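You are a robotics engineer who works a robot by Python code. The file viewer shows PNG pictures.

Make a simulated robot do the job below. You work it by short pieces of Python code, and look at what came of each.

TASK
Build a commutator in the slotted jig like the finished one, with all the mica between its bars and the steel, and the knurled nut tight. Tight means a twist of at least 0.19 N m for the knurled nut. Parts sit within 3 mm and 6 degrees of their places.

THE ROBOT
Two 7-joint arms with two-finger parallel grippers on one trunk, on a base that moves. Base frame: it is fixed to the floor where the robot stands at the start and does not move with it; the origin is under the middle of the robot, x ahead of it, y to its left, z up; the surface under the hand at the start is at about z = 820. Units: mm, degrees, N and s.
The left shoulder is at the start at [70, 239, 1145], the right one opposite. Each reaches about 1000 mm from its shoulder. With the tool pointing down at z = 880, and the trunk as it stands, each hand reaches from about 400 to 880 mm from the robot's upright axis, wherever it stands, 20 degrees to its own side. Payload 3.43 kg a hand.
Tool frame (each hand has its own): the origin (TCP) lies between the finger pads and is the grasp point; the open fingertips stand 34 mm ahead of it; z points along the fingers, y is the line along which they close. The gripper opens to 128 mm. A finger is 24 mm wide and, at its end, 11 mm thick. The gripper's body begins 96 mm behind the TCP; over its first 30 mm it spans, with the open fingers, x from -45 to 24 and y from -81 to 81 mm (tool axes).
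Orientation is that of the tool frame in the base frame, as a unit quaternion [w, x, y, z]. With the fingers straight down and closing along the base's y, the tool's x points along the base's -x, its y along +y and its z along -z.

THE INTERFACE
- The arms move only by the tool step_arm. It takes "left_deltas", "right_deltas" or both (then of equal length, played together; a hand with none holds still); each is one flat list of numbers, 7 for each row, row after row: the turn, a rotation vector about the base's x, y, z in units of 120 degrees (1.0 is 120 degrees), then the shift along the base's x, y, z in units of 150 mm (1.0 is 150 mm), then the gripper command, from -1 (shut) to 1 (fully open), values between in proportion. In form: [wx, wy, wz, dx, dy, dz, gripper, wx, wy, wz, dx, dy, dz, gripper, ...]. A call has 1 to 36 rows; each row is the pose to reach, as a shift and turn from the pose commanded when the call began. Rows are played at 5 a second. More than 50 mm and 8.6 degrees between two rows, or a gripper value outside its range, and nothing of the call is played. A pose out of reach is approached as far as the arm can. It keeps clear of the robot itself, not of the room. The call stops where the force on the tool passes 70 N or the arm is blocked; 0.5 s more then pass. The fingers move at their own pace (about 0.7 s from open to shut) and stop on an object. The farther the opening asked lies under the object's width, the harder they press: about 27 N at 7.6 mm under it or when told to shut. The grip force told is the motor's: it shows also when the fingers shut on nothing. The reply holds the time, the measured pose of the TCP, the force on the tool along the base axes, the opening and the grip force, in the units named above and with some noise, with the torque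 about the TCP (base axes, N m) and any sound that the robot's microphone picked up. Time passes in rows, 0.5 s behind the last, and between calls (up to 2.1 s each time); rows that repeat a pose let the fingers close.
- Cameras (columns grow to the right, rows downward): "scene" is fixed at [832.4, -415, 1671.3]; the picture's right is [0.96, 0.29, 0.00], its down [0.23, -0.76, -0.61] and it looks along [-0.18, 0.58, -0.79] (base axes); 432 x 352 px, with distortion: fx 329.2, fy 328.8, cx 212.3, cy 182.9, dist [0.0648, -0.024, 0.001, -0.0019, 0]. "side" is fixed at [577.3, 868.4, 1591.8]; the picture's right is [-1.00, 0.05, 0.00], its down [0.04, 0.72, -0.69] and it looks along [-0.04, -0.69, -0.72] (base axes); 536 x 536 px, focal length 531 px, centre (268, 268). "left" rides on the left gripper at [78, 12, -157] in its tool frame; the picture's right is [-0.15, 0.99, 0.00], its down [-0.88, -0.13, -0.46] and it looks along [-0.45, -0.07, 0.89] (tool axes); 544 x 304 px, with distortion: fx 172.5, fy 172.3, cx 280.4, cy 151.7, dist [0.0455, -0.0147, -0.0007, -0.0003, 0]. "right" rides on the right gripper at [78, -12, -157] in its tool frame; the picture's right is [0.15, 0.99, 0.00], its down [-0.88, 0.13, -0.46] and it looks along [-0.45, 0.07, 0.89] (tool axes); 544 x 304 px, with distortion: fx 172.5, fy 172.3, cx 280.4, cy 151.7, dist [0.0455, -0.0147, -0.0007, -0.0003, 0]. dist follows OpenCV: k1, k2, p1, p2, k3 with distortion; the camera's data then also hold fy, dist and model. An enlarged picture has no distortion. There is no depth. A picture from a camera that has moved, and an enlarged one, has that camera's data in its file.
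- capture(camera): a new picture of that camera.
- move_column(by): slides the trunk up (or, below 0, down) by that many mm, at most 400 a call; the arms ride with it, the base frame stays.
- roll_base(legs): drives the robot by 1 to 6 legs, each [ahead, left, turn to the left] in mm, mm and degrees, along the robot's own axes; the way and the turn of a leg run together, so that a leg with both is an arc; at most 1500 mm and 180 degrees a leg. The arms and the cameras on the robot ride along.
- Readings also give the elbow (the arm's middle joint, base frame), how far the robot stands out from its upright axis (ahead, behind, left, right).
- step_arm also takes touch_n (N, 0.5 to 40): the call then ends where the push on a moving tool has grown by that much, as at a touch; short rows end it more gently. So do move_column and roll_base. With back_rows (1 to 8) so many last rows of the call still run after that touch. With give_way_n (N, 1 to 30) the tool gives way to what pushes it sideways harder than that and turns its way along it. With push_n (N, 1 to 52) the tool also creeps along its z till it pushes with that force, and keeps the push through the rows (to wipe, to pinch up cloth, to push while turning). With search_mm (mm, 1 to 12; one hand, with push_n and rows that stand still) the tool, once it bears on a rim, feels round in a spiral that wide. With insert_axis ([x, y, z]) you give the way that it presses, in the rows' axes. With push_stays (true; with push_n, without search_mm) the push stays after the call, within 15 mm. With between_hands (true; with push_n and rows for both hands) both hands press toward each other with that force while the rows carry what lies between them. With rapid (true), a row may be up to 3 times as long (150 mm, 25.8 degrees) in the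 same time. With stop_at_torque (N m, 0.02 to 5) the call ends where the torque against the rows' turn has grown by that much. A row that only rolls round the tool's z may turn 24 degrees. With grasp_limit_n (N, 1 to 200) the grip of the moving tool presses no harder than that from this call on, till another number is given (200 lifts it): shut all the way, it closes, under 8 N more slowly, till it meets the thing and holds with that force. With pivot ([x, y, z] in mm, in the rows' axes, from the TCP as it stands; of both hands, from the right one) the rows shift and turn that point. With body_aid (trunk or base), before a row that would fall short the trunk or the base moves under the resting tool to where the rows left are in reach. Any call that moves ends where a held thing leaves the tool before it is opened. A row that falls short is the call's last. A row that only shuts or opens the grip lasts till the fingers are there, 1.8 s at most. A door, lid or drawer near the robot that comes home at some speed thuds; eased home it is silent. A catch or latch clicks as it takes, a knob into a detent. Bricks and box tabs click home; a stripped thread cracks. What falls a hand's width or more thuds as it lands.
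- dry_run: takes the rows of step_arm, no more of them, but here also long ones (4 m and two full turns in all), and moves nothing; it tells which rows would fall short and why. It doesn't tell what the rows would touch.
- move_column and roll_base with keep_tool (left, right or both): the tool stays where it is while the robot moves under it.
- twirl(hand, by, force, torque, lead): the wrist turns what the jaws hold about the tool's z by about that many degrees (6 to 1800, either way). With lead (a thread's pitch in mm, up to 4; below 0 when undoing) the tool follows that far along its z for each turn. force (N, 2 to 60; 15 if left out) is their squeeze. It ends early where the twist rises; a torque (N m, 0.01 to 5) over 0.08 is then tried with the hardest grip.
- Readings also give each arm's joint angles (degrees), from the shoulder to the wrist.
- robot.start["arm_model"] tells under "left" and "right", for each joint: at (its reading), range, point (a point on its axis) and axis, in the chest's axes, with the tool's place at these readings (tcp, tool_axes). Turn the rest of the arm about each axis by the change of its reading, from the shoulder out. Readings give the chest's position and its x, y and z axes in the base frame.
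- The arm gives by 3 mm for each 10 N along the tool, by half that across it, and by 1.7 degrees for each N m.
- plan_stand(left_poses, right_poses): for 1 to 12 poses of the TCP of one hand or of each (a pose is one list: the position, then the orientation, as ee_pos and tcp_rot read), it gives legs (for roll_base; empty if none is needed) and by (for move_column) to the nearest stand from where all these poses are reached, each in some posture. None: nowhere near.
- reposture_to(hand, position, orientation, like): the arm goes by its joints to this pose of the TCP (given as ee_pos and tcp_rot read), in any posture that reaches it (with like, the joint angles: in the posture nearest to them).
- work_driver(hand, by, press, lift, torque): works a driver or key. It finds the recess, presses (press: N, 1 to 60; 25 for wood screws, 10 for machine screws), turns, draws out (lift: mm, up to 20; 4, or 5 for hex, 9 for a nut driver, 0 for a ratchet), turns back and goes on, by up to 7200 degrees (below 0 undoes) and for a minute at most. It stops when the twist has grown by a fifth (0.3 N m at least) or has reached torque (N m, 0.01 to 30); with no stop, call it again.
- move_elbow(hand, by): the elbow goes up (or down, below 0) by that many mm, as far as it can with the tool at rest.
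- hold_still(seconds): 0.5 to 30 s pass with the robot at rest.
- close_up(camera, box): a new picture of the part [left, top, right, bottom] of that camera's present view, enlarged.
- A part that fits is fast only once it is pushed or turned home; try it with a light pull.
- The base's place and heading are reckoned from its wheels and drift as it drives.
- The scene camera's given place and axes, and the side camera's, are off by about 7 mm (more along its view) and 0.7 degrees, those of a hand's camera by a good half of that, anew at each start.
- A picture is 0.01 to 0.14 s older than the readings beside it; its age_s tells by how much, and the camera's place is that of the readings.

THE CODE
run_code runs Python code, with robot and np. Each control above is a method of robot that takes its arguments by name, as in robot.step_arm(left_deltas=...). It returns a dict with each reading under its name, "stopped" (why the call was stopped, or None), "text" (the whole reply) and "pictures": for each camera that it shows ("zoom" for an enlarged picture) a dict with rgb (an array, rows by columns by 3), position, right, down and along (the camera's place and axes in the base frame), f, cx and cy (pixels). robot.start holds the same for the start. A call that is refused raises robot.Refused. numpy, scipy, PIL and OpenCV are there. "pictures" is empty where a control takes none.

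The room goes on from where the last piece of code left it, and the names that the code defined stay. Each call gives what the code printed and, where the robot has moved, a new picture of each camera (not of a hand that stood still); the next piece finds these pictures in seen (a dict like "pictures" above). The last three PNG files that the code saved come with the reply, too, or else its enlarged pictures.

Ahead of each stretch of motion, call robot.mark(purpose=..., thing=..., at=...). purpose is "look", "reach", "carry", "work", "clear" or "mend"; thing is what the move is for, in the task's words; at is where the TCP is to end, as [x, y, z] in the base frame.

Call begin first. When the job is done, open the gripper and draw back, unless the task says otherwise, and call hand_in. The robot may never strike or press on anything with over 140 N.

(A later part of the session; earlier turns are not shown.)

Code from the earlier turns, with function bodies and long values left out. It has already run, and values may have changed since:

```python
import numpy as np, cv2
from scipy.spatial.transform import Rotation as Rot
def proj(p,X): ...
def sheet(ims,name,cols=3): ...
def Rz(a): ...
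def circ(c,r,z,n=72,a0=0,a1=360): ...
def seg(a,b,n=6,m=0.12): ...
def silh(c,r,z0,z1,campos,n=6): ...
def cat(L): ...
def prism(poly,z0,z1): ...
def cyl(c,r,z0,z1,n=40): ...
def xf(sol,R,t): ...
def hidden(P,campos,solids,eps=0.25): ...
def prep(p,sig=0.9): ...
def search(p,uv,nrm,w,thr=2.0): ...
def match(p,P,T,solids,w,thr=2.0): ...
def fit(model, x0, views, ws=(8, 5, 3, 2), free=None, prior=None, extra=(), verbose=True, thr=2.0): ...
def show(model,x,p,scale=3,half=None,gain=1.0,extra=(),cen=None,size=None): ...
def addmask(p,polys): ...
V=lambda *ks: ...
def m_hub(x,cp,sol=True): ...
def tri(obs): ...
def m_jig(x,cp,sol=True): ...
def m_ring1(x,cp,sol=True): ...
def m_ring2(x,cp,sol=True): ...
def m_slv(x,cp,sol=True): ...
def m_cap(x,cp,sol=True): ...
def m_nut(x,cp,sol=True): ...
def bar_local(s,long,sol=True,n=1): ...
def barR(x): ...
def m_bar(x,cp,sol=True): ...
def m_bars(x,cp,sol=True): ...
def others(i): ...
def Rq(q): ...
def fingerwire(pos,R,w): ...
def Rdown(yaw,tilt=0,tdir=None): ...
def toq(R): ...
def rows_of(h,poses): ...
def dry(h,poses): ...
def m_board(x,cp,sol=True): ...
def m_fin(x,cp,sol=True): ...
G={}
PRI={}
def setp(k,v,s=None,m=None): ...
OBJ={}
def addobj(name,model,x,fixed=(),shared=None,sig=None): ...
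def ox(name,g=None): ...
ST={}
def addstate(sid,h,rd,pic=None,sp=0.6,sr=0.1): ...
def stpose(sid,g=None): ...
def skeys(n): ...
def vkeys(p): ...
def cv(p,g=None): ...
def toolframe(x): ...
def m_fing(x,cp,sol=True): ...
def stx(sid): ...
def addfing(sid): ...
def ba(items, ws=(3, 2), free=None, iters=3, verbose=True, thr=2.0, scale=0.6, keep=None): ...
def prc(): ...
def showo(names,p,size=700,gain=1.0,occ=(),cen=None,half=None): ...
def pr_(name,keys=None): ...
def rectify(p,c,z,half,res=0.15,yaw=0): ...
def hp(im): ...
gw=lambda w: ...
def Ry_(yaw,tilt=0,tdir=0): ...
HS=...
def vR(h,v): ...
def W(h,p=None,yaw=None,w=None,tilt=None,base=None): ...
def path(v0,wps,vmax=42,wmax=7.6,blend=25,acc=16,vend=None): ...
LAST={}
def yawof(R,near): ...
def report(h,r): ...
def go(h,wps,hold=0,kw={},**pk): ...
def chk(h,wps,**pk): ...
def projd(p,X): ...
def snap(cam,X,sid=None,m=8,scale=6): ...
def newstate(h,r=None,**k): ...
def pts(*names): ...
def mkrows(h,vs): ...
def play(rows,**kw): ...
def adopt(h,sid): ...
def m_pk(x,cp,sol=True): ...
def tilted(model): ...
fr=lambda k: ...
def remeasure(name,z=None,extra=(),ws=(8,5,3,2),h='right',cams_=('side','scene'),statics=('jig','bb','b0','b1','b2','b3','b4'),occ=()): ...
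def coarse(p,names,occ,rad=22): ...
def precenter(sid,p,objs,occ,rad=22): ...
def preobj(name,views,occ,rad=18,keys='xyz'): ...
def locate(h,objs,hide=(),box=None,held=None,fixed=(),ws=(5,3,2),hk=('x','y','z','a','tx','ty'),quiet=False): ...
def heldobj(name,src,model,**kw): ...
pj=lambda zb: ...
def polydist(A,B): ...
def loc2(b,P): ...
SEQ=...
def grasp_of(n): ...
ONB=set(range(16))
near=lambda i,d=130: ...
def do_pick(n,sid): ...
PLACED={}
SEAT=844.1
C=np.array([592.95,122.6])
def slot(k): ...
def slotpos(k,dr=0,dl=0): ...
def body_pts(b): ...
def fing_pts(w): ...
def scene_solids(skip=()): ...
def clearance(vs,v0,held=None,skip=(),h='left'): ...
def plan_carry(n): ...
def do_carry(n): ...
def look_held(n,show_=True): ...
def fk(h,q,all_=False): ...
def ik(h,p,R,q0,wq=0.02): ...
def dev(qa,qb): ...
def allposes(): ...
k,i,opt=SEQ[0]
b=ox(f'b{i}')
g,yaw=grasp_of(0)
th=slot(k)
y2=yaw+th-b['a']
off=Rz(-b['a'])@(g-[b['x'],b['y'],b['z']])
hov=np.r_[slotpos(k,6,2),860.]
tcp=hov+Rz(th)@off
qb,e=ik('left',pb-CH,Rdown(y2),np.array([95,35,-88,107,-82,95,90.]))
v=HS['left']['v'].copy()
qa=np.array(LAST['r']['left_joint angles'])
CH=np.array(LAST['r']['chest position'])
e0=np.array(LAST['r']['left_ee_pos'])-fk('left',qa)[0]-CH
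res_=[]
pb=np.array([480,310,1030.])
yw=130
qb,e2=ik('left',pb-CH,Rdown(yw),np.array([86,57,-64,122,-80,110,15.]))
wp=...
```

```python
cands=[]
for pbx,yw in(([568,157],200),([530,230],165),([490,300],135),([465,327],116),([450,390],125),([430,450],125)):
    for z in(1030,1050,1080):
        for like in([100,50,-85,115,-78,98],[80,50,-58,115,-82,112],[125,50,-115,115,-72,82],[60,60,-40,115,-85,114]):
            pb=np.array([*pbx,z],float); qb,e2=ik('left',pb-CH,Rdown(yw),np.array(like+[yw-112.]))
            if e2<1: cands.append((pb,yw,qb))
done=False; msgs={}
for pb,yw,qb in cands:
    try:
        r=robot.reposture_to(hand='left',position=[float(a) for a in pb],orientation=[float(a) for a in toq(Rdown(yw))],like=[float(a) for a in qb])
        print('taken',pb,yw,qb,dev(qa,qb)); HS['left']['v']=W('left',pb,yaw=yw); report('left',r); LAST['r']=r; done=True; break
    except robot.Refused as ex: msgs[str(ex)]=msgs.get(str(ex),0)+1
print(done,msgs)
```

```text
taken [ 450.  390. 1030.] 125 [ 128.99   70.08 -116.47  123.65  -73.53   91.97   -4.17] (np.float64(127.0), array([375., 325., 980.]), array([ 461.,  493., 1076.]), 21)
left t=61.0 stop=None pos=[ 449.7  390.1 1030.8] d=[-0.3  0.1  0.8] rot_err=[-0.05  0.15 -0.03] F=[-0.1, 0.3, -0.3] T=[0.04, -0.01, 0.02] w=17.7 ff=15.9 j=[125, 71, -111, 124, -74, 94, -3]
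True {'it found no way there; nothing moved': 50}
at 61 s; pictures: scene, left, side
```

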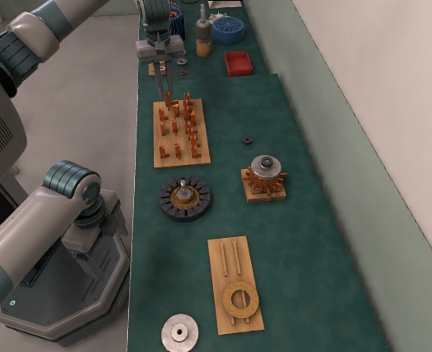

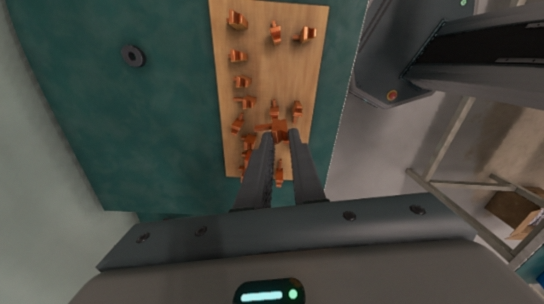

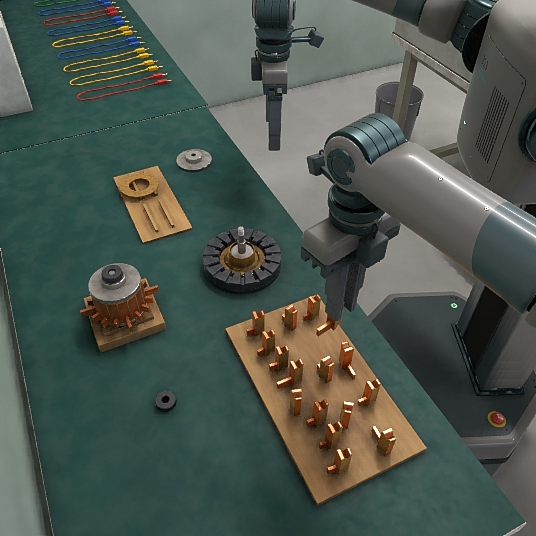

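```python
wp=[W('left',[tcp[0],tcp[1],1005],yaw=y2),W('left',tcp,yaw=y2)]
ok=chk('left',wp,vmax=38,blend=25)
for n in range(16):
    P=allposes()[4*n:4*n+4]; t=robot.dry_run(left_deltas=mkrows('left',[W('left',P[1][0],yaw=P[1][1]),W('left',P[0][0],yaw=P[0][1]),W('left',P[1][0],yaw=P[1][1]),W('left',P[3][0],yaw=P[3][1]),W('left',P[2][0],yaw=P[2][1])]))['text']
    if 'every' not in t: print(n,t[:250])
held=(body_pts(b)@Rz(b['a']).T+[b['x'],b['y'],b['z']]-g)@Rdown(yaw)
print(clearance(path(HS['left']['v'],wp,vmax=38,blend=25),HS['left']['v'],held))
if ok:
    r=go('left',wp,vmax=38,blend=25,hold=1)
    heldobj('H','b4',m_bar,x=hov[0],y=hov[1],z=hov[2],a=th)
    sid,vv=look_held(0)
```

```text
15 rows: every row is in reach
[(5.7, 'jig', 14), (7.0, 'sH', 14), (9.7, 'hubH', 14), (55.8, 'b2', 9)]
left t=64.6 stop=None pos=[567.5 155.5 931.2] d=[-0.71 -1.41  1.87] rot_err=[-0.09 -0.13 -0.05] F=[0.3, 0.9, -0.9] T=[-0.01, 0.01, -0.03] w=17.7 ff=16.0 j=[113, 32, -118, 110, -76, 70, 92]
    ["left joints allow a turn about the tool's z of: [260.0, -90.0]"]
H {'x': 574.46, 'y': 158.03, 'z': 860.15, 'a': 112.42, 'tx': 0.37, 'ty': 0.22}
tcp [567.51 156.1  930.02] off aim [-0.7  -0.81  0.69] rot [-0.17 -0.12 -0.08] vs reading [-0.31  0.71 -1.25]
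bar vs slot (r,l,z) [ 5.71  3.5  16.05] da -0.12 tcp in bar [ 1.39  7.23 69.85] {'le': (79, 0.52), 'si': (64, 0.26), 'sc': (31, 0.21)}
at 65 s; pictures: scene, left, side, a.png
```

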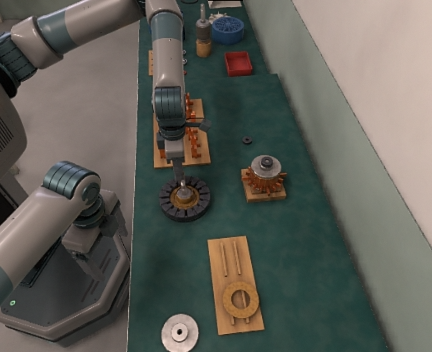

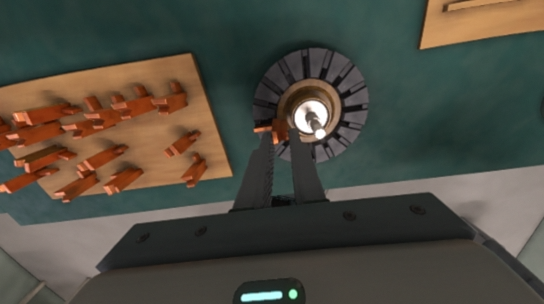

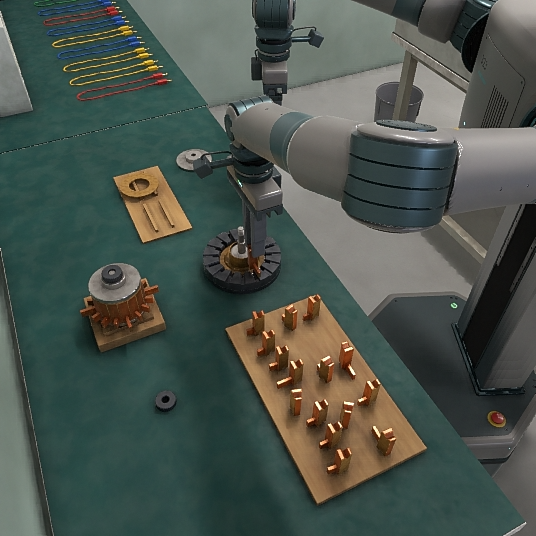

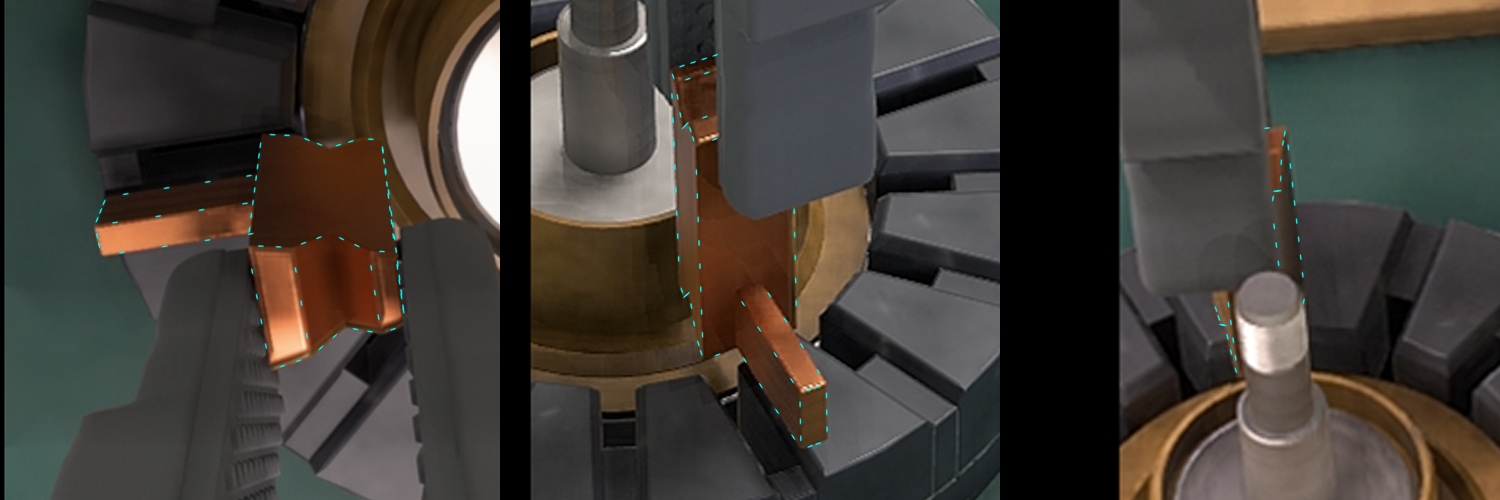

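```python
def do_insert(n,sid,dr=-0.1,dl=0.0,zend=-2.5,touch=5):
    k,i,opt=SEQ[n]; o=ox('H'); t,R=stpose(sid); HS['left']['v'][:3]=t; P=np.array([o['x'],o['y'],o['z']]); th=slot(k)
    Rb=barR(o); e=np.degrees(Rot.from_matrix(Rb@Rz(th).T).as_rotvec()); e=np.where(np.abs(e)>[0.6,0.6,0.3],e*[0.7,0.7,1],0); HS['left']['E']=e
    arm=Rot.from_rotvec(-np.radians(e)).as_matrix()@(t-P); tg=np.r_[slotpos(k,dr,dl),SEAT]+arm; v=HS['left']['v'].copy(); h0=P[2]-SEAT; d=v[:3]-tg; d[2]=0
    zs=[(0.6,h0-0.6),(0.15,min(h0-1.2,14.5)),(0,13),(0,11.3),(0,9.3),(0,7.2)]+[(0,z) for z in np.arange(4.8,zend-0.1,-1.8)]
    zs=[(a,z) for a,z in zs if z>zend+0.3]+[(0,zend)]
    r=play({'left':[W('left',tg+a*d+[0,0,z]) for a,z in zs]},touch_n=touch)
    z=r['left_ee_pos'][2]+(t[2]-ST[sid]['p'][2])-arm[2]; print('bar bottom about',round(z-SEAT,1),'over the seat')
    G['H.x'],G['H.y']=slotpos(k); G['H.z']=z; G['H.a']=th
    return look_held(n)
sid,vv=do_insert(0,sid)
```

```text
left t=67.1 stop=None pos=[573.2 152.9 914.3] d=[0.23 0.82 2.83] rot_err=[-0.07 -0.25 -0.05] F=[-0.7, 1.1, 4.0] T=[0.06, -0.03, 0.01] w=17.7 ff=16.3 j=[111, 32, -118, 108, -78, 69, 93]
    ["left joints allow a turn about the tool's z of: [260.0, -90.0]"]
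bar bottom about -0.9 over the seat
H {'x': 580.08, 'y': 154.65, 'z': 844.26, 'a': 112.62, 'tx': 0.65, 'ty': 0.12}
tcp [572.99 152.62 914.1 ] off aim [0.02 0.54 2.63] rot [-0.11 -0.15 -0.17] vs reading [-0.11  0.38 -0.37]
bar vs slot (r,l,z) [ 0.44 -0.4   0.16] da 0.08 tcp in bar [ 1.64  7.16 69.84] {'le': (72, 0.38), 'si': (55, 0.21), 'sc': (22, 0.31)}
at 67 s; pictures: scene, left, side, a.png
```

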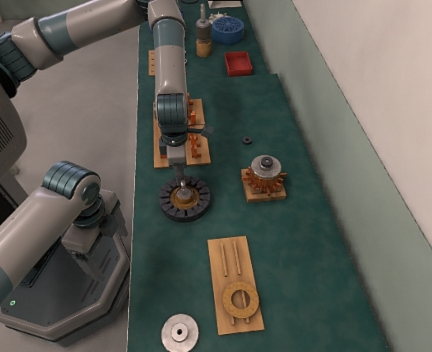

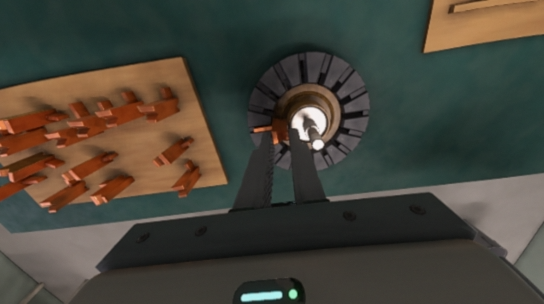

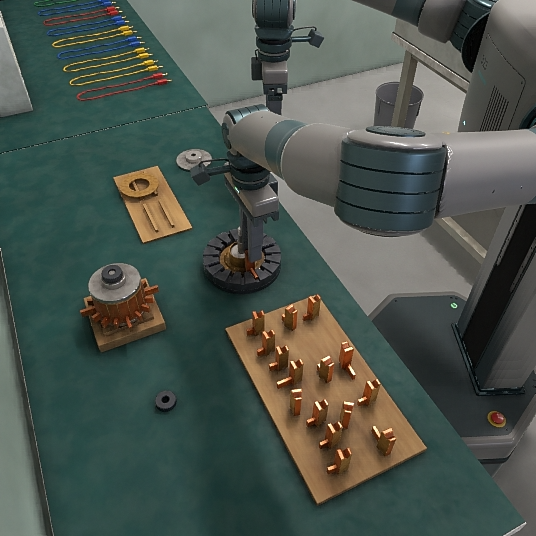

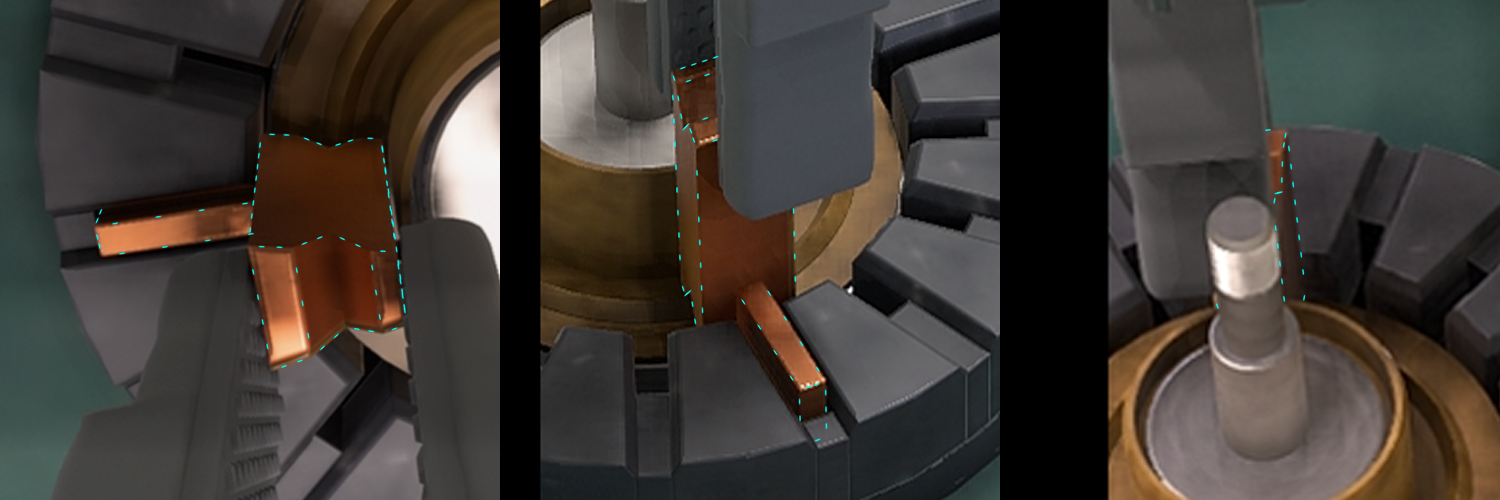

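```python
def register(n):
    k,i,opt=SEQ[n]; o=ox('H'); PLACED[k]=i
    heldobj(f'p{k}',f'b{i}',m_bar,x=slotpos(k)[0],y=slotpos(k)[1],z=SEAT,a=slot(k))
    for a in 'xy': PRI[f'p{k}.{a}']=(G[f'p{k}.{a}'],1.0)
    PRI[f'p{k}.a']=(slot(k),1.0)
def check_placed(ks=None,img=True,name='b.png',ws=(5,3,2)):
    ks=list(PLACED) if ks is None else ks; pl=[f'p{q}' for q in PLACED]; X=np.vstack([pts('jig','hubH'),pts(*pl)])
    vf=[snap(c,X,m=4) for c in('side','scene')]; nm=[f'p{q}' for q in ks]
    ba([(p,nm,['jig','hubH','sH']+[q for q in pl if q not in nm]) for p in vf],ws=ws,free=lambda k:k.split('.')[0] in nm and k.split('.')[1] in('x','y','z','a','tx','ty'),verbose=False)
    for q in ks:
        o=ox(f'p{q}'); Rq_=Rz(-slot(q)); print('slot',q,'(r,l,z)',Rq_@([o['x'],o['y'],o['z']]-np.r_[slotpos(q),SEAT]),'top',(Rq_@([o['x'],o['y'],o['z']]+barR(o)@[0,0,49.5]-np.r_[slotpos(q),SEAT]))[:2],'da',round((o['a']-slot(q)+180)%360-180,1),[v for a,v in ba.info.items() if a[1]==f'p{q}'])
    if img: sheet([showo(nm,p,560,1.1,occ=['jig','hubH','sH']+[q for q in pl if q not in nm],cen=proj(cv(p),[*C,875]),half=(200,200) if p['cam']=='side' else (130,130)) for p in vf],name,2)
    return vf
def release(n,sid):
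    k,i,opt=SEQ[n]
    if LAST['r']['stopped']: HS['left']['v'][:3]=stpose(sid)[0]
    v=HS['left']['v']; robot.mark(purpose='clear',thing='bar',at=[float(v[0]),float(v[1]),975.])
    r=play({'left':[W('left',w=23)]}); register(n)
def do_reach(n,check=True):
    k,i,opt=SEQ[n]; g,yaw=grasp_of(n); v=HS['left']['v'].copy(); hv=g+[0,0,24 if n<14 else 19]
    u=(hv-v[:3])[:2]; u/=np.linalg.norm(u); da=yaw-v[3]
    for top in(955,968,978):
        wp=[W('left',[v[0],v[1],top]),W('left',[*(v[:2]+u*70),top+2],yaw=v[3]+0.25*da,w=28),W('left',hv+[0,0,18],yaw=yaw,w=28),W('left',hv,yaw=yaw,w=28)]
        vs=path(v,wp,vmax=42,blend=[14,30,12],acc=16)
        m=[j for j,a in enumerate(vs) if np.linalg.norm(a[:2]-v[:2])>0.3][0]; m=max(m,1)
        c=clearance(vs[m:],vs[m-1])
        if c[0][0]>5.5: break
    t=robot.dry_run(left_deltas=mkrows('left',vs))['text']; print('top',top,'rows',len(vs),c[:2],'yaw',round(v[3]),round(yaw))
    if 'every row' not in t or c[0][0]<4: print(t); return None
    robot.mark(purpose='reach',thing='long-lug bar' if OBJ[f'b{i}']['x']['long'] else 'bar',at=[float(a) for a in g])
    r=play({'left':vs+[vs[-1]]})
    if check: check_placed(list(PLACED)[-2:])
    return look_pick(n)
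def look_pick(n):
    k,i,opt=SEQ[n]; nb=near(i,150); sid,vv,ms=locate('left',nb+['bb'],box=nb,quiet=True)
    b0=ox(f'b{i}'); ba([(vv[0],[f'b{i}'],['F'+sid]+[q for q in nb if q!=f'b{i}'])],ws=(3,2),free=lambda k:k in(f'b{i}.x',f'b{i}.y',f'b{i}.a'),verbose=False); b1=ox(f'b{i}')
    print('bar',i,'shift',np.array([b1[a]-b0[a] for a in('x','y','a')]),ba.info)
    sheet([showo([f'b{i}','F'+sid],vv[0],420,1.1,occ=[q for q in nb if q!=f'b{i}'],cen=proj(cv(vv[0]),[b1['x'],b1['y'],872]),half=(190,170))],'c.png',1)
    return sid,vv
release(0,sid)
sid,vv=do_reach(1)
```

```text
left t=68.5 stop=None pos=[573.  153.  914.4] d=[0.03 0.92 2.93] rot_err=[-0.09 -0.13 -0.05] F=[0.6, 1.5, -0.2] T=[-0.05, 0.02, 0.03] w=22.9 ff=0.0 j=[111, 32, -118, 108, -78, 69, 93]
    ["left joints allow a turn about the tool's z of: [260.0, -90.0]"]
top 955 rows 16 [(11.2, 'hubH', 0), (13.5, 'b2', 13)] yaw 203 118
left t=72.2 stop=None pos=[462.3 272.2 927. ] d=[ 0.57 -1.44 -0.62] rot_err=[ 0.22  0.14 -0.23] F=[0.2, -0.1, 1.0] T=[-0.01, -0.02, 0.01] w=27.8 ff=0.1 j=[113, 55, -116, 130, -84, 77, 9]
    ["left joints allow a turn about the tool's z of: [180.0, -160.0]"]
slot 4 (r,l,z) [-0.05 -0.3   0.28] top [-0.28 -0.21] da 0.3 [(68, 0.26), (42, 0.28)]
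tcp [463.03 273.39 926.95] off aim [ 1.3  -0.25 -0.67] rot [ 0.17  0.26 -0.18] vs reading [ 0.35  0.61 -0.3 ]
bar 2 shift [ 0.07 -0.01 -0.22] {('left', 'b2'): (76, 0.25)}
at 72 s; pictures: scene, left, side, b.png, c.png
```

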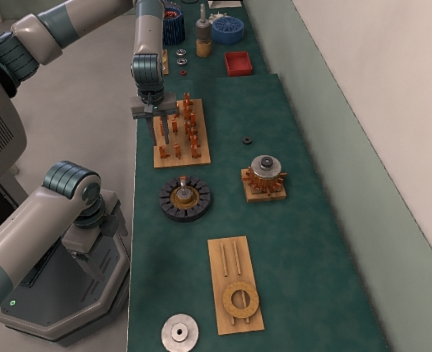

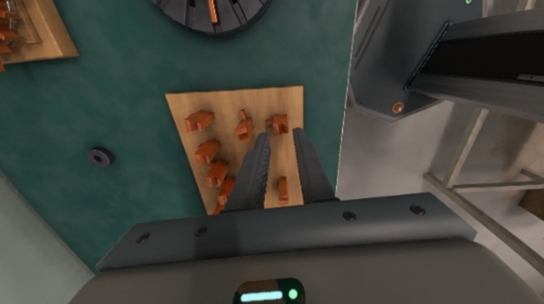

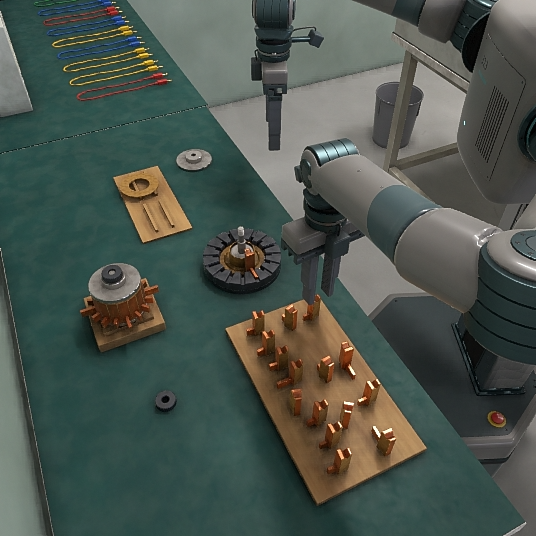

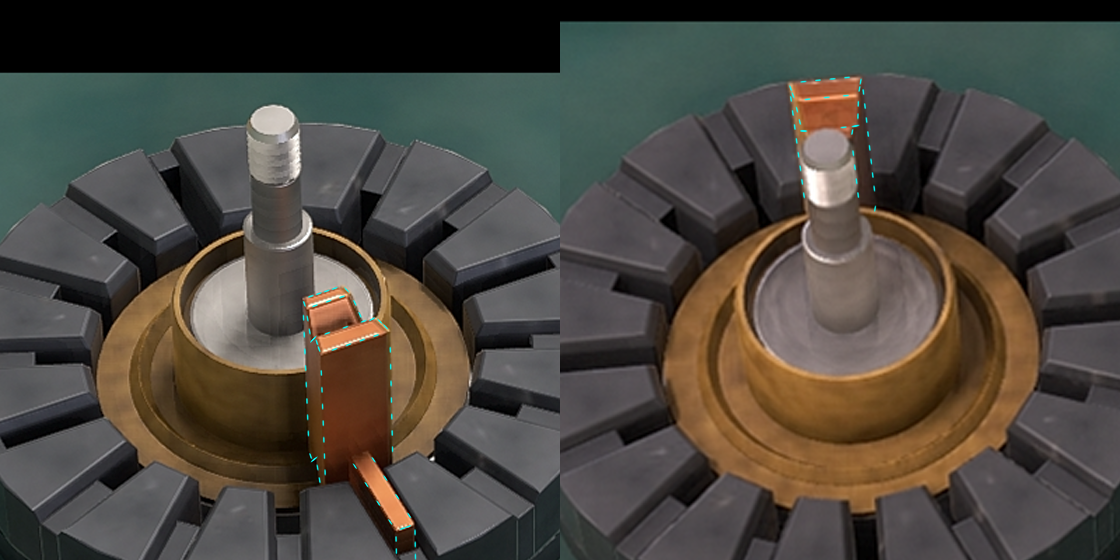

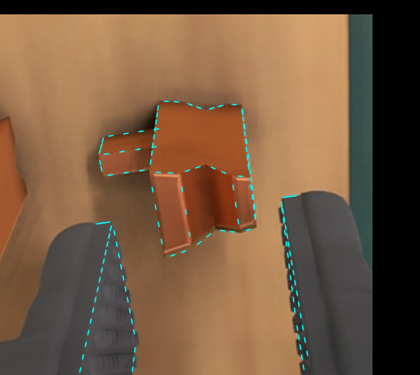

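```python
def plan_carry(n):
    k,i,opt=SEQ[n]; b=ox(f'b{i}'); g,yaw=grasp_of(n); th=slot(k)
    da=(th-b['a']+180)%360-180; y2=yaw+da
    off=Rz(-b['a'])@(g-[b['x'],b['y'],b['z']]); dl=(2.5 if n<14 else 2.5 if n==14 else 0); dr=6 if n<15 else 12
    hov=np.r_[slotpos(k,dr,dl),860.]; tcp=hov+Rz(th)@off
    held=(body_pts(b)@Rz(b['a']).T+[b['x'],b['y'],b['z']]-g)@Rdown(yaw)
    v=HS['left']['v'].copy()
    for top in(915,925,938,948):
        z=top+off[2]; u=(tcp-v[:3])[:2]; u/=np.linalg.norm(u)
        wp=[W('left',[v[0],v[1],v[2]+72]),W('left',[*(v[:2]+u*45),max(z,v[2]+78)],yaw=yaw+0.2*da),W('left',[tcp[0],tcp[1],z],yaw=y2),W('left',tcp,yaw=y2)]
        vs=path(v,wp,vmax=38,blend=[16,30,13],acc=14)
        m=[j for j,a in enumerate(vs) if np.linalg.norm(a[:2]-tcp[:2])<0.5][0]
        c=clearance(vs[:m+1],v,held,skip=[f'b{i}'])
        if c[0][0]>7: break
    ce=clearance(vs[m:],vs[m],held,skip=[f'b{i}'])
    print('top',top,'rows',len(vs),'clear',c[:2],'end',ce[:3],'yaw',round(yaw),round(y2))
    return vs,hov,th,off,(c[0][0] if ce[0][0]>1.5 else -1)
r=do_pick(1,sid)
assert 16.8<r['left_width']<18.6
sid,vv=do_carry(1)
```

```text
seen [463.03 273.39 926.95] off aim [ 1.3  -0.25 -0.67] rot [ 0.17  0.26 -0.18] vs reading [ 0.35  0.61 -0.3 ]
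left t=73.9 stop=None pos=[460.5 274.8 904.6] d=[-1.33  1.16  0.98] rot_err=[-0.04  0.16 -0.02] F=[-0.6, 1.0, -0.2] T=[0.02, 0.01, 0.03] w=17.8 ff=13.9 j=[112, 55, -118, 130, -86, 75, 9]
    ["left joints allow a turn about the tool's z of: [180.0, -160.0]"]
top 925 rows 21 clear [(11.9, 'p4', 17), (18.6, 'b1', 3)] end [(4.3, 'p4', 3), (5.7, 'jig', 3), (7.1, 'sH', 3)] yaw 117 225
left t=78.5 stop=None pos=[556.3 144.9 929. ] d=[-0.31  0.42 -0.33] rot_err=[ 0.02  0.26 -0.12] F=[0.1, 0.7, -1.8] T=[0.0, 0.02, 0.0] w=17.8 ff=16.3 j=[116, 30, -122, 111, -74, 66, 116]
    ["left joints allow a turn about the tool's z of: [290.0, -70.0]"]
H {'x': 562.59, 'y': 150.32, 'z': 860.01, 'a': 134.53, 'tx': 0.04, 'ty': 0.26}
tcp [555.79 144.65 929.78] off aim [-0.82  0.17  0.44] rot [ 0.05  0.24 -0.22] vs reading [-0.92  0.89  0.1 ]
bar vs slot (r,l,z) [ 6.97  1.84 15.91] da -0.51 tcp in bar [ 0.98  9.03 69.74] {'le': (66, 0.59), 'si': (66, 0.38), 'sc': (19, 0.29)}
at 79 s; pictures: scene, left, side, a.png
```

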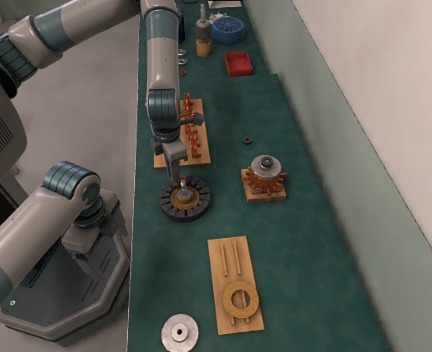

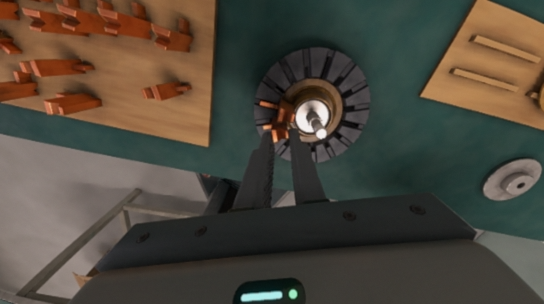

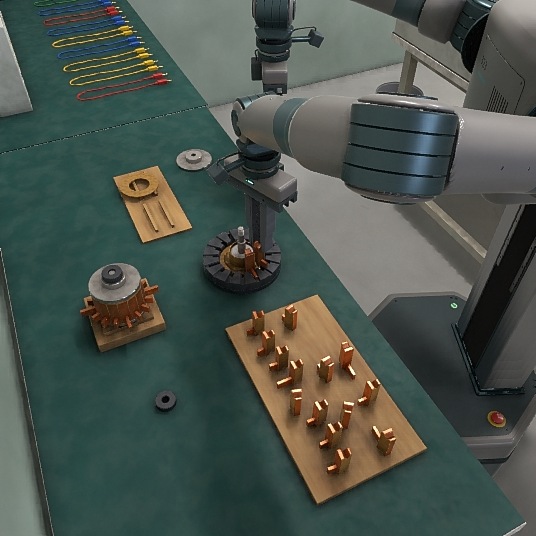

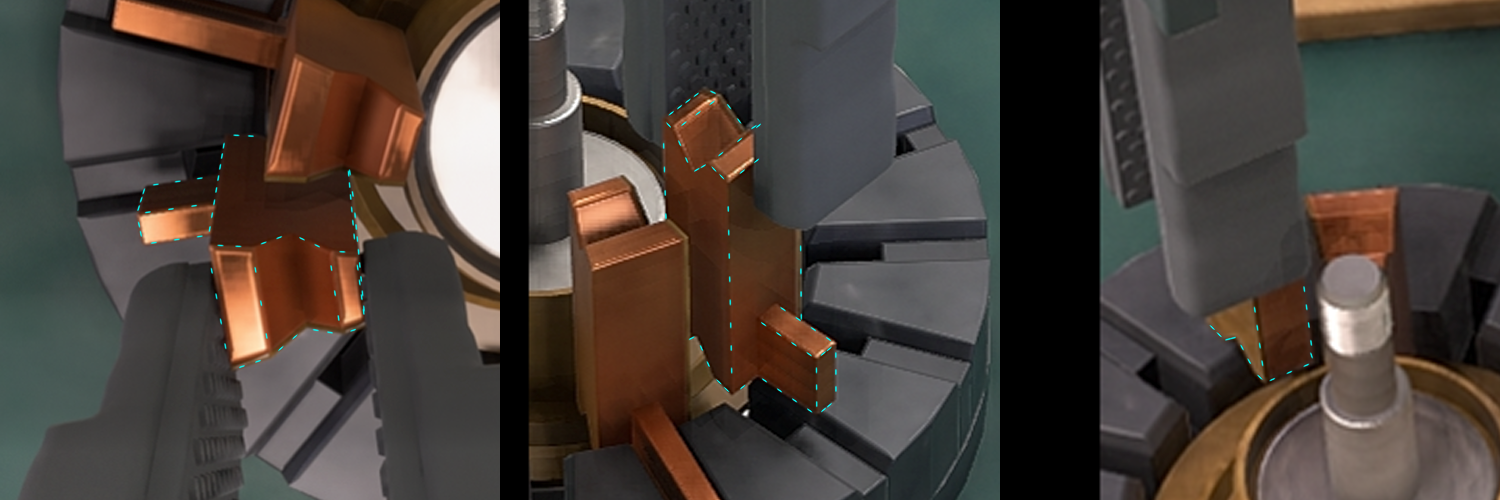

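```python
sid,vv=do_insert(1,sid,dl=0.2,zend=-2.0)
```

```text
left t=81.0 stop=None pos=[563.2 139.7 913.8] d=[ 1.2  -1.05  1.93] rot_err=[0.21 0.09 0.14] F=[0.7, 1.3, 4.4] T=[0.02, -0.02, 0.0] w=17.8 ff=16.1 j=[115, 29, -123, 110, -75, 65, 117]
    ["left joints allow a turn about the tool's z of: [290.0, -60.0]"]
bar bottom about 0.0 over the seat
H {'x': 568.69, 'y': 146.62, 'z': 844.35, 'a': 135.56, 'tx': 0.34, 'ty': 0.21}
tcp [561.69 140.82 914.35] off aim [-0.31  0.06  2.48] rot [0.11 0.14 0.24] vs reading [-1.41  1.11  0.27]
bar vs slot (r,l,z) [0.04 0.15 0.25] da 0.52 tcp in bar [ 1.41  8.93 70.01] {'le': (41, 0.47), 'si': (46, 0.25)}
at 81 s; pictures: scene, left, side, a.png
```

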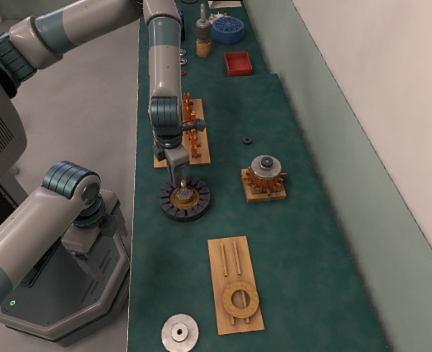

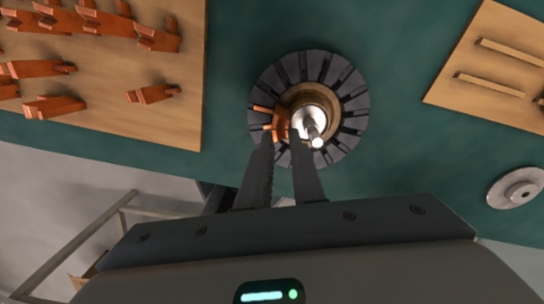

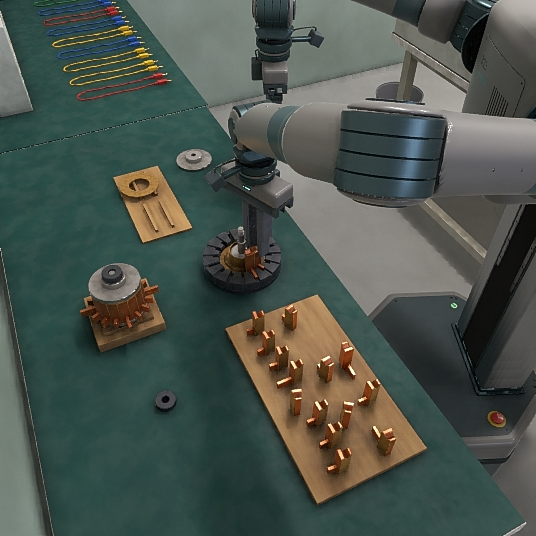

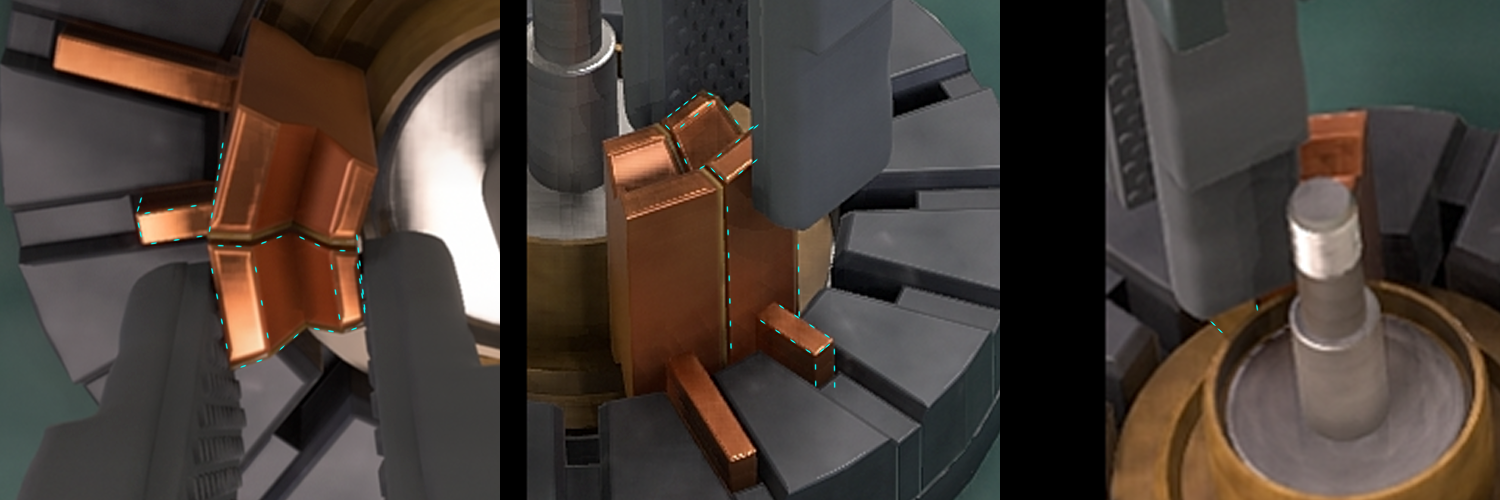

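```python
import os, io, contextlib
def do_insert(n,sid,dr=-0.1,dl=0.0,zend=-2.0,touch=5):
    k,i,opt=SEQ[n]; o=ox('H'); t,R=stpose(sid); HS['left']['v'][:3]=t; P=np.array([o['x'],o['y'],o['z']]); th=slot(k)
    Rb=barR(o); e=np.degrees(Rot.from_matrix(Rb@Rz(th).T).as_rotvec()); e=np.where(np.abs(e)>[0.7,0.7,0.5],e-np.sign(e)*0.3,0); HS['left']['E']=e
    arm=Rot.from_rotvec(-np.radians(e)).as_matrix()@(t-P); tg=np.r_[slotpos(k,dr,dl),SEAT]+arm; v=HS['left']['v'].copy(); h0=P[2]-SEAT; d=v[:3]-tg; d[2]=0
    zs=[(0.6,h0-0.6),(0.15,min(h0-1.2,14.5)),(0,13),(0,11.3),(0,9.3),(0,7.2)]+[(0,z) for z in np.arange(4.8,zend-0.1,-1.8)]
    zs=[(a,z) for a,z in zs if z>zend+0.3]+[(0,zend)]
    r=play({'left':[W('left',tg+a*d+[0,0,z]) for a,z in zs]},touch_n=touch)
    z=r['left_ee_pos'][2]+(t[2]-ST[sid]['p'][2])-arm[2]; print('bar bottom about',round(z-SEAT,1),'over the seat')
    G['H.x'],G['H.y']=slotpos(k); G['H.z']=max(z,SEAT); G['H.a']=th
    return look_held(n)
def report(h,r):
    p=np.array(r[h+'_ee_pos']); known=('left','right','time','trunk','robot x','stands','chest','stopped')
    ex=[l for l in r['text'].split('\n') if l.strip() and not l.startswith(known)]
    print(f"{h[0]} t={r['time']} stop={(r['stopped'] or '')[:90]} d={p-HS[h]['v'][:3]} F={r[h+'_force']} w={r[h+'_width']} ff={r[h+'_finger_force']} j={np.round(r[h+'_joint angles']).astype(int).tolist()}",ex or '')
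def rel(n,sid):
    k=SEQ[n][0]; o=ox('H'); t,R=stpose(sid); Rb=barR(o)
    return Rz(-slot(k))@([o['x'],o['y'],o['z']]-np.r_[slotpos(k),SEAT]),Rb.T@(t-[o['x'],o['y'],o['z']]),np.degrees(Rot.from_matrix(Rb@Rz(slot(k)).T).as_rotvec())
CUR={'sid':sid,'n':1}
def cycle(n):
    assert CUR['n']==n-1
    d,gi,e=rel(n-1,CUR['sid']); assert abs(d[2])<1.0 and np.abs(d[:2]).max()<1.2,d
    release(n-1,CUR['sid']); sid,vv=do_reach(n); CUR['sid']=sid
    for q in list(PLACED)[-2:]: o=ox(f'p{q}'); assert abs(o['z']-SEAT)<1.5 and max(abs(o['tx']),abs(o['ty']))<2.5,o
    assert np.linalg.norm(stpose(sid)[0]-HS['left']['v'][:3])<4.5 and list(ba.info.values())[0][1]<0.7
    r=do_pick(n,sid); assert 16.8<r['left_width']<18.6
    sid,vv=do_carry(n); CUR['sid']=sid; d,gi,e=rel(n,sid)
    assert gi[1]>6.6 and abs(gi[0]-1.1)<1.2 and abs(gi[2]-69.5)<2 and np.abs(e).max()<2,(gi,e)
    sid,vv=do_insert(n,sid,dl=0.15); CUR.update(sid=sid,n=n); CUR['vv']=vv
    for f in('b.png','c.png'): os.replace(f,f[0]+'_.tmp')
cycle(2)
```

```text
l t=82.5 stop= d=[ 1.2  -0.95  2.13] F=[0.1, -0.1, -0.2] w=22.9 ff=0.0 j=[115, 29, -123, 110, -75, 65, 117] 
top 968 rows 20 [(9.1, 'hubH', 0), (13.5, 'b12', 17)] yaw 225 113
l t=87.1 stop= d=[ 0.24  1.86 -0.92] F=[0.1, -0.3, -0.3] w=27.9 ff=0.1 j=[122, 82, -121, 114, -86, 88, -37] 
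slot 4 (r,l,z) [-0.08 -0.25  0.24] top [-0.3  -0.16] da 0.2 [(68, 0.28), (36, 0.21)]
slot 5 (r,l,z) [-0.41  0.32  0.27] top [-0.23  0.45] da 0.3 [(55, 0.19), (43, 0.2)]
tcp [462.04 518.73 926.93] off aim [ 1.78  0.59 -0.68] rot [-0.23  0.23  0.49] vs reading [ 0.19 -0.57 -0.14]
bar 13 shift [-0.   -0.06  0.12] {('left', 'b13'): (77, 0.32)}
seen [462.04 518.73 926.93] off aim [ 1.78  0.59 -0.68] rot [-0.23  0.23  0.49] vs reading [ 0.19 -0.57 -0.14]
l t=89.9 stop= d=[-1.54  1.43  0.88] F=[0.7, -0.2, 0.5] w=17.7 ff=16.8 j=[119, 83, -122, 114, -88, 85, -36] 
top 925 rows 24 clear [(9.6, 'b15', 0), (10.2, 'b12', 0)] end [(3.6, 'p5', 3), (5.7, 'jig', 3), (7.1, 'sH', 3)] yaw 113 248
l t=95.6 stop= d=[-2.7  -1.3   1.87] F=[0.6, 0.2, -0.8] w=17.7 ff=15.7 j=[116, 28, -122, 112, -74, 65, 142] 
H {'x': 552.53, 'y': 135.77, 'z': 862.15, 'a': 157.46, 'tx': 0.0, 'ty': 0.58}
tcp [549.05 128.25 930.94] off aim [-1.96 -0.66  1.61] rot [ 0.02 -0.01  0.26] vs reading [ 0.06  1.13 -1.07]
bar vs slot (r,l,z) [ 8.28  3.28 18.05] da -0.08 tcp in bar [ 0.98  8.55 68.75] {'le': (68, 0.58), 'si': (67, 0.43), 'sc': (36, 0.21)}
l t=98.5 stop=stopped in row 11 (left hand): the force on the tool changed by as much as was asked; the  d=[0.71 0.87 2.31] F=[0.8, -0.7, 0.1] w=17.7 ff=15.9 j=[114, 28, -122, 110, -76, 64, 141] 
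bar bottom about -0.8 over the seat
H {'x': 561.53, 'y': 135.78, 'z': 844.61, 'a': 157.53, 'tx': -0.72, 'ty': 0.43}
tcp [557.88 128.71 913.25] off aim [-0.82 -0.09  0.05] rot [-0.04 -0.04  0.25] vs reading [-1.2   0.13 -0.08]
bar vs slot (r,l,z) [-0.03 -0.17  0.51] da -0.01 tcp in bar [ 0.82  8.91 68.52] {'le': (49, 0.59), 'si': (48, 0.32), 'sc': (22, 0.41)}
at 99 s; pictures: scene, left, side, a.png
```

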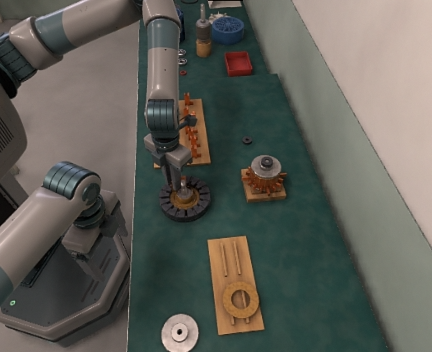

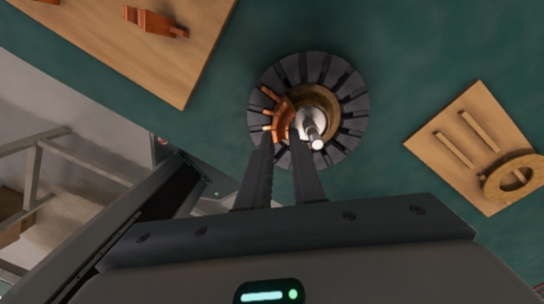

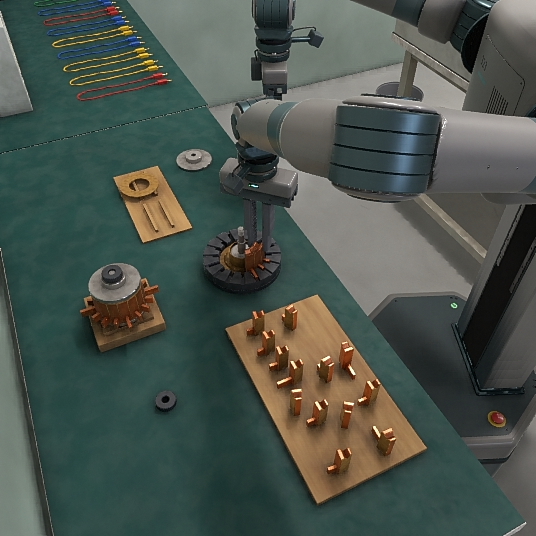

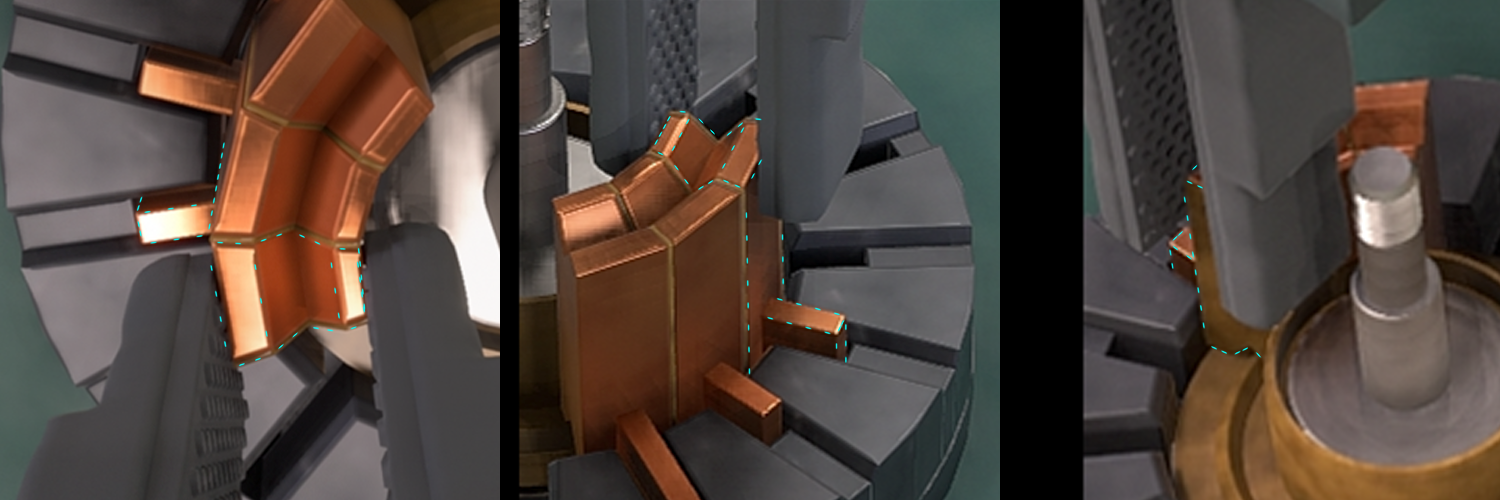

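```python
import inspect
def plan_carry(n):
    k,i,opt=SEQ[n]; b=ox(f'b{i}'); g,yaw=grasp_of(n); th=slot(k)
    da=(th-b['a']+180)%360-180; y2=yaw+da
    off=Rz(-b['a'])@(g-[b['x'],b['y'],b['z']]); dl=(3.0 if n<14 else 4 if n==14 else 0); dr=7 if n<15 else 15
    hov=np.r_[slotpos(k,dr,dl),860.]; tcp=hov+Rz(th)@off
    held=(body_pts(b)@Rz(b['a']).T+[b['x'],b['y'],b['z']]-g)@Rdown(yaw)
    v=HS['left']['v'].copy()
    for top in(915,925,938,948):
        z=top+off[2]; u=(tcp-v[:3])[:2]; u/=np.linalg.norm(u)
        wp=[W('left',[v[0],v[1],v[2]+72]),W('left',[*(v[:2]+u*45),max(z,v[2]+78)],yaw=yaw+0.2*da),W('left',[tcp[0],tcp[1],z],yaw=y2),W('left',tcp,yaw=y2)]
        vs=path(v,wp,vmax=38,blend=[16,30,13],acc=14)
        m=[j for j,a in enumerate(vs) if np.linalg.norm(a[:2]-tcp[:2])<0.5][0]
        c=clearance(vs[:m+1],v,held,skip=[f'b{i}'])
        if c[0][0]>7.5: break
    ce=clearance(vs[m:],vs[m],held,skip=[f'b{i}'])
    print('top',top,'rows',len(vs),'clear',c[:2],'end',ce[:2],'yaw',round(yaw),round(y2))
    return vs,hov,th,off,(c[0][0] if ce[0][0]>2 else -1)
cycle(3)
```

```text
l t=99.1 stop= d=[ 0.82 -0.21  0.05] F=[-0.3, -0.5, -0.6] w=22.9 ff=0.0 j=[114, 28, -122, 110, -76, 64, 141] 
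top 968 rows 15 [(9.3, 'hubH', 0), (13.5, 'b12', 12)] yaw 248 167
l t=103.5 stop= d=[ 0.19  0.52 -1.12] F=[0.3, -0.9, 0.8] w=27.9 ff=0.0 j=[122, 81, -122, 120, -86, 87, 25] 
slot 5 (r,l,z) [-0.4   0.05  0.22] top [-0.17  0.31] da 0.1 [(57, 0.35), (31, 0.27)]
slot 6 (r,l,z) [ 0.33 -0.22  0.25] top [ 0.21 -0.48] da 0.2 [(53, 0.35), (58, 0.27)]
tcp [448.77 478.84 926.62] off aim [ 1.16 -0.54 -1.  ] rot [-0.37  0.26  0.36] vs reading [ 0.75 -1.11 -0.52]
bar 12 shift [ 0.04  0.06 -0.43] {('left', 'b12'): (71, 0.49)}
seen [448.77 478.84 926.62] off aim [ 1.16 -0.54 -1.  ] rot [-0.37  0.26  0.36] vs reading [ 0.75 -1.11 -0.52]
l t=105.1 stop= d=[-1.33  0.31  0.08] F=[1.1, 0.1, -0.3] w=17.6 ff=14.8 j=[119, 81, -123, 121, -88, 84, 24] 
top 925 rows 18 clear [(10.2, 'p6', 14), (12.2, 'b11', 0)] end [(5.1, 'p6', 3), (5.7, 'jig', 3)] yaw 166 90
l t=109.7 stop= d=[-0.58 -0.47  1.57] F=[-0.3, 0.3, -1.0] w=17.6 ff=16.2 j=[108, 30, -110, 111, -80, 75, -12] 
H {'x': 551.04, 'y': 120.71, 'z': 860.35, 'a': 179.97, 'tx': -0.22, 'ty': -0.11}
tcp [550.25 112.49 929.87] off aim [-0.53  0.62  0.54] rot [0.06 0.08 0.12] vs reading [-0.53  0.84 -0.76]
bar vs slot (r,l,z) [ 7.81  1.86 16.25] da -0.07 tcp in bar [ 0.65  8.49 69.48] {'le': (51, 0.53), 'si': (69, 0.33), 'sc': (46, 0.43)}
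l t=112.2 stop= d=[-0.06 -0.6   2.68] F=[-0.1, -1.7, 3.2] w=17.6 ff=16.2 j=[106, 30, -110, 110, -81, 74, -13] 
bar bottom about -0.1 over the seat
H {'x': 558.64, 'y': 122.89, 'z': 844.01, 'a': 180.17, 'tx': -0.37, 'ty': 0.34}
tcp [558.14 114.62 913.83] off aim [-0.02  0.42  2.21] rot [0.04 0.04 0.15] vs reading [-0.53  0.81 -0.59]
bar vs slot (r,l,z) [ 0.21 -0.31 -0.09] da 0.14 tcp in bar [ 0.95  8.71 69.75] {'le': (53, 0.65), 'si': (49, 0.3), 'sc': (39, 0.45)}
at 112 s; pictures: scene, left, side, a.png
```

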